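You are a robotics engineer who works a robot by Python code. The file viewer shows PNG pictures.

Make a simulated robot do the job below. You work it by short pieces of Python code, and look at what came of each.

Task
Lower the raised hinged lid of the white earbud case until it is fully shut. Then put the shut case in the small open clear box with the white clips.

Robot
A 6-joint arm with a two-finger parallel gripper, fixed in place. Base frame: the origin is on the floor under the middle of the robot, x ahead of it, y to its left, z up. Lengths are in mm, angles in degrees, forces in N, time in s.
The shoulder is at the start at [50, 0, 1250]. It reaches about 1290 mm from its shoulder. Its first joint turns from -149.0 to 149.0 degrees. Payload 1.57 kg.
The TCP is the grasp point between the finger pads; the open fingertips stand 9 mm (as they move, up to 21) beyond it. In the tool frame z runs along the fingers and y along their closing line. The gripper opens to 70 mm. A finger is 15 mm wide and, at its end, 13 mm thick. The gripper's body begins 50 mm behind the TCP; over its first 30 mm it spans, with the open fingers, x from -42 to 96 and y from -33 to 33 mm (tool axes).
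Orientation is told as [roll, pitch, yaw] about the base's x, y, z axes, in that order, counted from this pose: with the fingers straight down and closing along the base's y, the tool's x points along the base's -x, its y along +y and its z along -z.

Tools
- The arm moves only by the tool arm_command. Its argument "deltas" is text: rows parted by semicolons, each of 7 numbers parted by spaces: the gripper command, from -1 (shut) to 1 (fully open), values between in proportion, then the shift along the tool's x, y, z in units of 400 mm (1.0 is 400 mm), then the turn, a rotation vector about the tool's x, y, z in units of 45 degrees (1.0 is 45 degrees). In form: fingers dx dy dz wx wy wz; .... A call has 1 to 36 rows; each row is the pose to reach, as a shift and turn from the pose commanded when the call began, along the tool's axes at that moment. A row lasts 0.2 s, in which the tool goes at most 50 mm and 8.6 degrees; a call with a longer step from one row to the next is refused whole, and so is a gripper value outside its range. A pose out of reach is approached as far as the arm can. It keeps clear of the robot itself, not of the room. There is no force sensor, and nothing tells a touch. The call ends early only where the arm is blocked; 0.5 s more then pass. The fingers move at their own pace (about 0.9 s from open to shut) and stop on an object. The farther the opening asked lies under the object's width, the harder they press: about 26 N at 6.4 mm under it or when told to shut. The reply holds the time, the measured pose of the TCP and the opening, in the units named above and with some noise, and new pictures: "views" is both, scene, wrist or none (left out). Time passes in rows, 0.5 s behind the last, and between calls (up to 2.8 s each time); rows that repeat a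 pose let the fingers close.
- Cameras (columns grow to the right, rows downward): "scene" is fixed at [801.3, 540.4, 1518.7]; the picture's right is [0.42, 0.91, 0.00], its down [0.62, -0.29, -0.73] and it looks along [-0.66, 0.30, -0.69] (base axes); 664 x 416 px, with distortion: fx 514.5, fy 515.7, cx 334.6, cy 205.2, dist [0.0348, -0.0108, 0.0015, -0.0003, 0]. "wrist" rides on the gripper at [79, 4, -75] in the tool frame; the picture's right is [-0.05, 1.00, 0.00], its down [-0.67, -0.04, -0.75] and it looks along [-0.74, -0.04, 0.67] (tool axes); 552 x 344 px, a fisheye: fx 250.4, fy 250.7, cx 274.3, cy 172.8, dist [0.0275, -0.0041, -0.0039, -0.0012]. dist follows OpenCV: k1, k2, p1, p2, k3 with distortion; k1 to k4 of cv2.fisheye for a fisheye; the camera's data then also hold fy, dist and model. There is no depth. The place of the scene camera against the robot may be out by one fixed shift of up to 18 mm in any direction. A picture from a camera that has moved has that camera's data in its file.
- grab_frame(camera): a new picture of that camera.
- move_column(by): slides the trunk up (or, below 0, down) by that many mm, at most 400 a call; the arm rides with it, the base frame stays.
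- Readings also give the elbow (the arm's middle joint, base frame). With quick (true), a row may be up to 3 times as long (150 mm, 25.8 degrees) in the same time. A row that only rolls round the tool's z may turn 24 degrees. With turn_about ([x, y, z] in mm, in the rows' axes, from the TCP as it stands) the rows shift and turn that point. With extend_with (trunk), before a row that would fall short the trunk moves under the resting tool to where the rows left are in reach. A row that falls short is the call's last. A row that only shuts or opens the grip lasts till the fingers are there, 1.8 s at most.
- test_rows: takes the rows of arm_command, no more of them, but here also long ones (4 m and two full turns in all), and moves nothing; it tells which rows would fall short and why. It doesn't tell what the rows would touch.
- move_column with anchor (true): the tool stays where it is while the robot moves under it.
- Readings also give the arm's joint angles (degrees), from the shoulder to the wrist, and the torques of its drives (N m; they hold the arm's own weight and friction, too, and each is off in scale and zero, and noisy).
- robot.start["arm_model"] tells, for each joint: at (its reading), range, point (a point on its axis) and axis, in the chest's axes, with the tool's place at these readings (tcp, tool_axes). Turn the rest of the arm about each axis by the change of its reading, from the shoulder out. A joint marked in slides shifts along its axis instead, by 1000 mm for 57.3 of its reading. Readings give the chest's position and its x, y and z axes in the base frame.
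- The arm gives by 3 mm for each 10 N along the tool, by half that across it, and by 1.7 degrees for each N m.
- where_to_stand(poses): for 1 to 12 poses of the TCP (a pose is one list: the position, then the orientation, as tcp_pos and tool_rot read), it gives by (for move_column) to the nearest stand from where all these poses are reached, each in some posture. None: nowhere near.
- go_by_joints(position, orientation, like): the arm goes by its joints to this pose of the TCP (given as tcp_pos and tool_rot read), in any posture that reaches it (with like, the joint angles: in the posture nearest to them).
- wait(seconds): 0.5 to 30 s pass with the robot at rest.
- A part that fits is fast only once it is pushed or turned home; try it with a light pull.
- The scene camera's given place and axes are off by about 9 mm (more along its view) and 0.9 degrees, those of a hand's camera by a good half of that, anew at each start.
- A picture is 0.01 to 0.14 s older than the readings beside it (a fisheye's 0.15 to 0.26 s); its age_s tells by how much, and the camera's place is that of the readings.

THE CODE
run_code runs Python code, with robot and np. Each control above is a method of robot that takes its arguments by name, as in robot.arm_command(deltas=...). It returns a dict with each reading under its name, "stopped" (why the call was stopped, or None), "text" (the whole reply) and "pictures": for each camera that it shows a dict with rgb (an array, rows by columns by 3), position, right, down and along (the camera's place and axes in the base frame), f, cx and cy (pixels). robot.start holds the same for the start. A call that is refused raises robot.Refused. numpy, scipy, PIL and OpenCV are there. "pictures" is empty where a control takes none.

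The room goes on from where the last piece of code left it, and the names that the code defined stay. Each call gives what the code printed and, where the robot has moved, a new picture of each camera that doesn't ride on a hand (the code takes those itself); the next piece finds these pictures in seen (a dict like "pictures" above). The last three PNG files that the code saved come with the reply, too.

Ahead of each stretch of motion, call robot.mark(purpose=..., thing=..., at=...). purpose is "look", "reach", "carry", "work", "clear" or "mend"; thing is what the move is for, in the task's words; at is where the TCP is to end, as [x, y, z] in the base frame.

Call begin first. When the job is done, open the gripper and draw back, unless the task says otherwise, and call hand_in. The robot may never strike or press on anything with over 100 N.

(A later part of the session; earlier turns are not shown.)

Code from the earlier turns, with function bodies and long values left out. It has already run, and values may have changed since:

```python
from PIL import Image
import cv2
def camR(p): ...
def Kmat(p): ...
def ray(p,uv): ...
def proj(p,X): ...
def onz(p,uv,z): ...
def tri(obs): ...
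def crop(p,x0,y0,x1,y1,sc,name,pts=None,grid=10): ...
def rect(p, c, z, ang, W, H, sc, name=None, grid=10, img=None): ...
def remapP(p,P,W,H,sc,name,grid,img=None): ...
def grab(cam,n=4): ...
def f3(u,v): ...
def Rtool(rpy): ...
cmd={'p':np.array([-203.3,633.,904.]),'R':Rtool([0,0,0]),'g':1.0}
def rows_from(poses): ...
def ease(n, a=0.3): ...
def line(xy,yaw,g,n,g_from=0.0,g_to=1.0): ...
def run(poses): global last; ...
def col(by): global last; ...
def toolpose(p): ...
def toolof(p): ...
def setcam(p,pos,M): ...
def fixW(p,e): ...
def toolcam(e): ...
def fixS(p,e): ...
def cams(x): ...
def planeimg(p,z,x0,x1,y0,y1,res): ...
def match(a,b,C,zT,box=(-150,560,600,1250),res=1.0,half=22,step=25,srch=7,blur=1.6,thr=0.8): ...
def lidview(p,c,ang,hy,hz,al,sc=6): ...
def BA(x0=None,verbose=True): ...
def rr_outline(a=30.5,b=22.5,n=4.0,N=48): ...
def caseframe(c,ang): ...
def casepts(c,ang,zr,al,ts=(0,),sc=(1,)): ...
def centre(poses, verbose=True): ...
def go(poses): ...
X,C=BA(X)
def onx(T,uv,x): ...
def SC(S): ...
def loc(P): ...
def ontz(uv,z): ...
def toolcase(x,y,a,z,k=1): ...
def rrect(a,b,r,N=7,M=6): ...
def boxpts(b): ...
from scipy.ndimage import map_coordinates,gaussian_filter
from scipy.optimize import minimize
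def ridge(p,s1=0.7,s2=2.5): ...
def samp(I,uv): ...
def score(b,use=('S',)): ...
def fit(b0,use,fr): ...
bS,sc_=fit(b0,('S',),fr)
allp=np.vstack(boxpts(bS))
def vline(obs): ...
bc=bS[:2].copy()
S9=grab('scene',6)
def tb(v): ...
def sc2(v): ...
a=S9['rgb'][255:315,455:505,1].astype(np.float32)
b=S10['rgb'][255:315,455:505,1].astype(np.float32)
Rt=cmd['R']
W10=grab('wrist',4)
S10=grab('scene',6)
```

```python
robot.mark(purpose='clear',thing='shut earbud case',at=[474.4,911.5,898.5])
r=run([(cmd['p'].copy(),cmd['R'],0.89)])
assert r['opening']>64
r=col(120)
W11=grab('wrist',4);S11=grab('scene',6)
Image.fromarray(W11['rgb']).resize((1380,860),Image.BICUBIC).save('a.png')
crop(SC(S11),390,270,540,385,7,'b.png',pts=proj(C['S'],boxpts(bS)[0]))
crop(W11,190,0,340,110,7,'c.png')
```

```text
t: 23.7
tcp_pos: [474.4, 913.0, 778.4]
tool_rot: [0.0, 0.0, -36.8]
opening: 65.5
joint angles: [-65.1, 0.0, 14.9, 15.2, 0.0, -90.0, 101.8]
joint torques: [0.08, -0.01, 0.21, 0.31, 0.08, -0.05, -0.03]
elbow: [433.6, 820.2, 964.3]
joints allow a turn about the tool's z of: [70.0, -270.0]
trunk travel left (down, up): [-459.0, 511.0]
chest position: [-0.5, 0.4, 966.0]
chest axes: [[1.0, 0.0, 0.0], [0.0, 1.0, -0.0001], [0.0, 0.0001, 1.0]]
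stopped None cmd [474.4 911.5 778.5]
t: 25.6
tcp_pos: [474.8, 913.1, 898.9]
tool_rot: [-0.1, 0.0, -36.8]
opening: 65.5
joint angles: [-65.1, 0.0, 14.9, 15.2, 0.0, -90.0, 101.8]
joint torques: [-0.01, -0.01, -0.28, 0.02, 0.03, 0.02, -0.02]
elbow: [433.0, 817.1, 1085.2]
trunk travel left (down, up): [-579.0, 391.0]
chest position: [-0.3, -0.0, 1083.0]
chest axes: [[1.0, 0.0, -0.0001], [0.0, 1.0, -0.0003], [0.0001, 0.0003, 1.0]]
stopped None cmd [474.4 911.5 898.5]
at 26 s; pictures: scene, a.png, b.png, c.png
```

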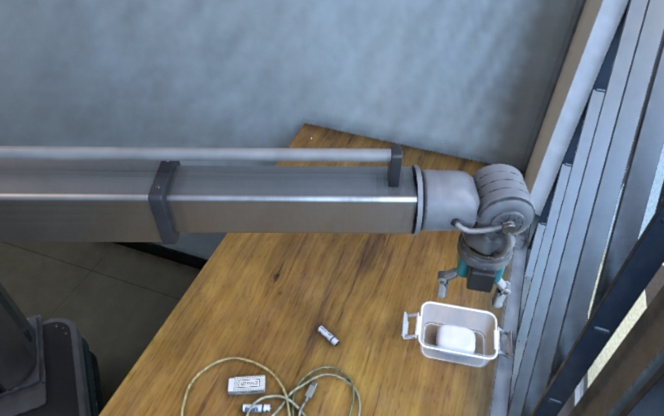

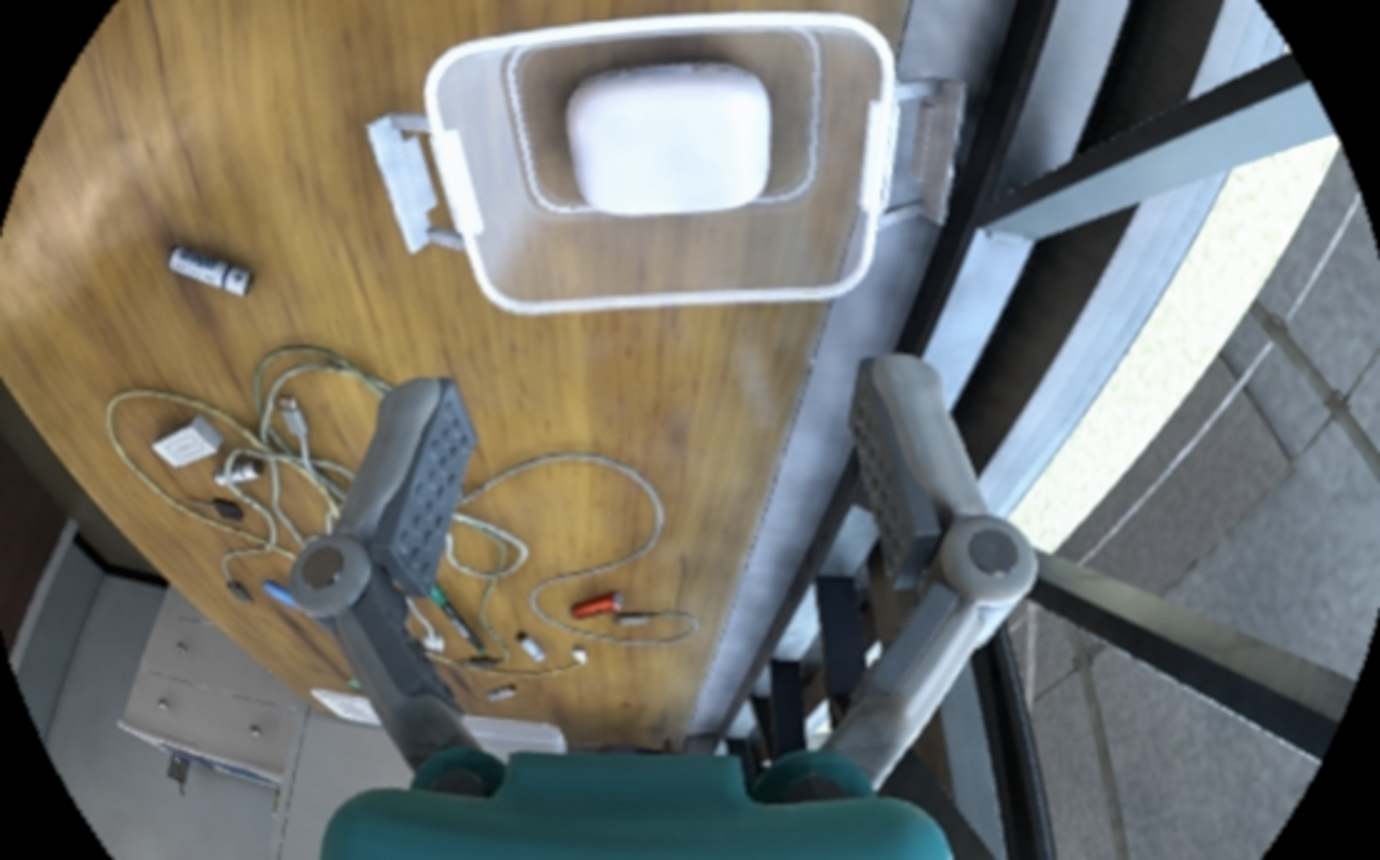

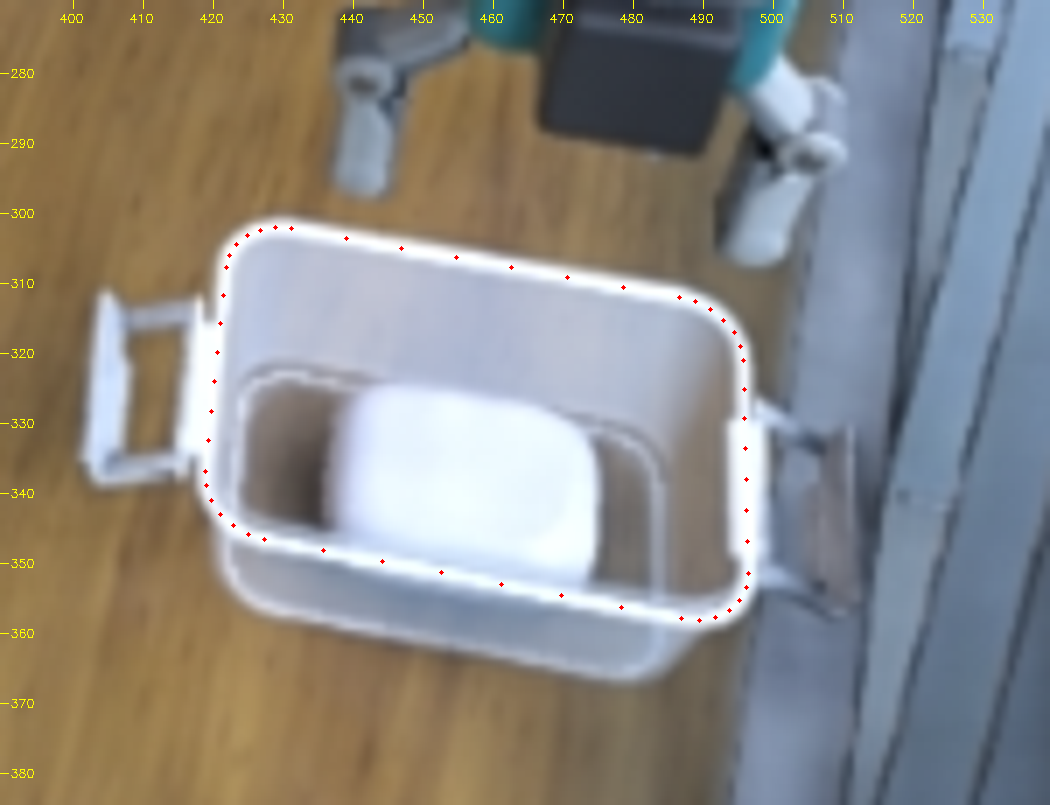

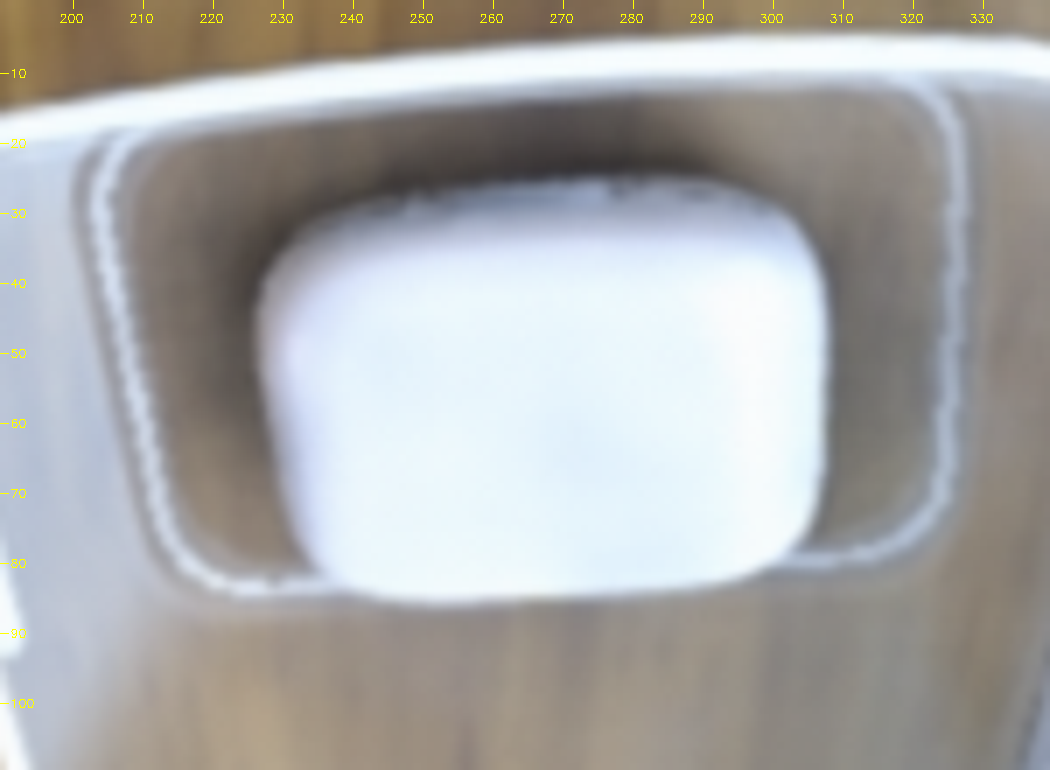

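Request:
hand_in()

```text
Handed in.
```

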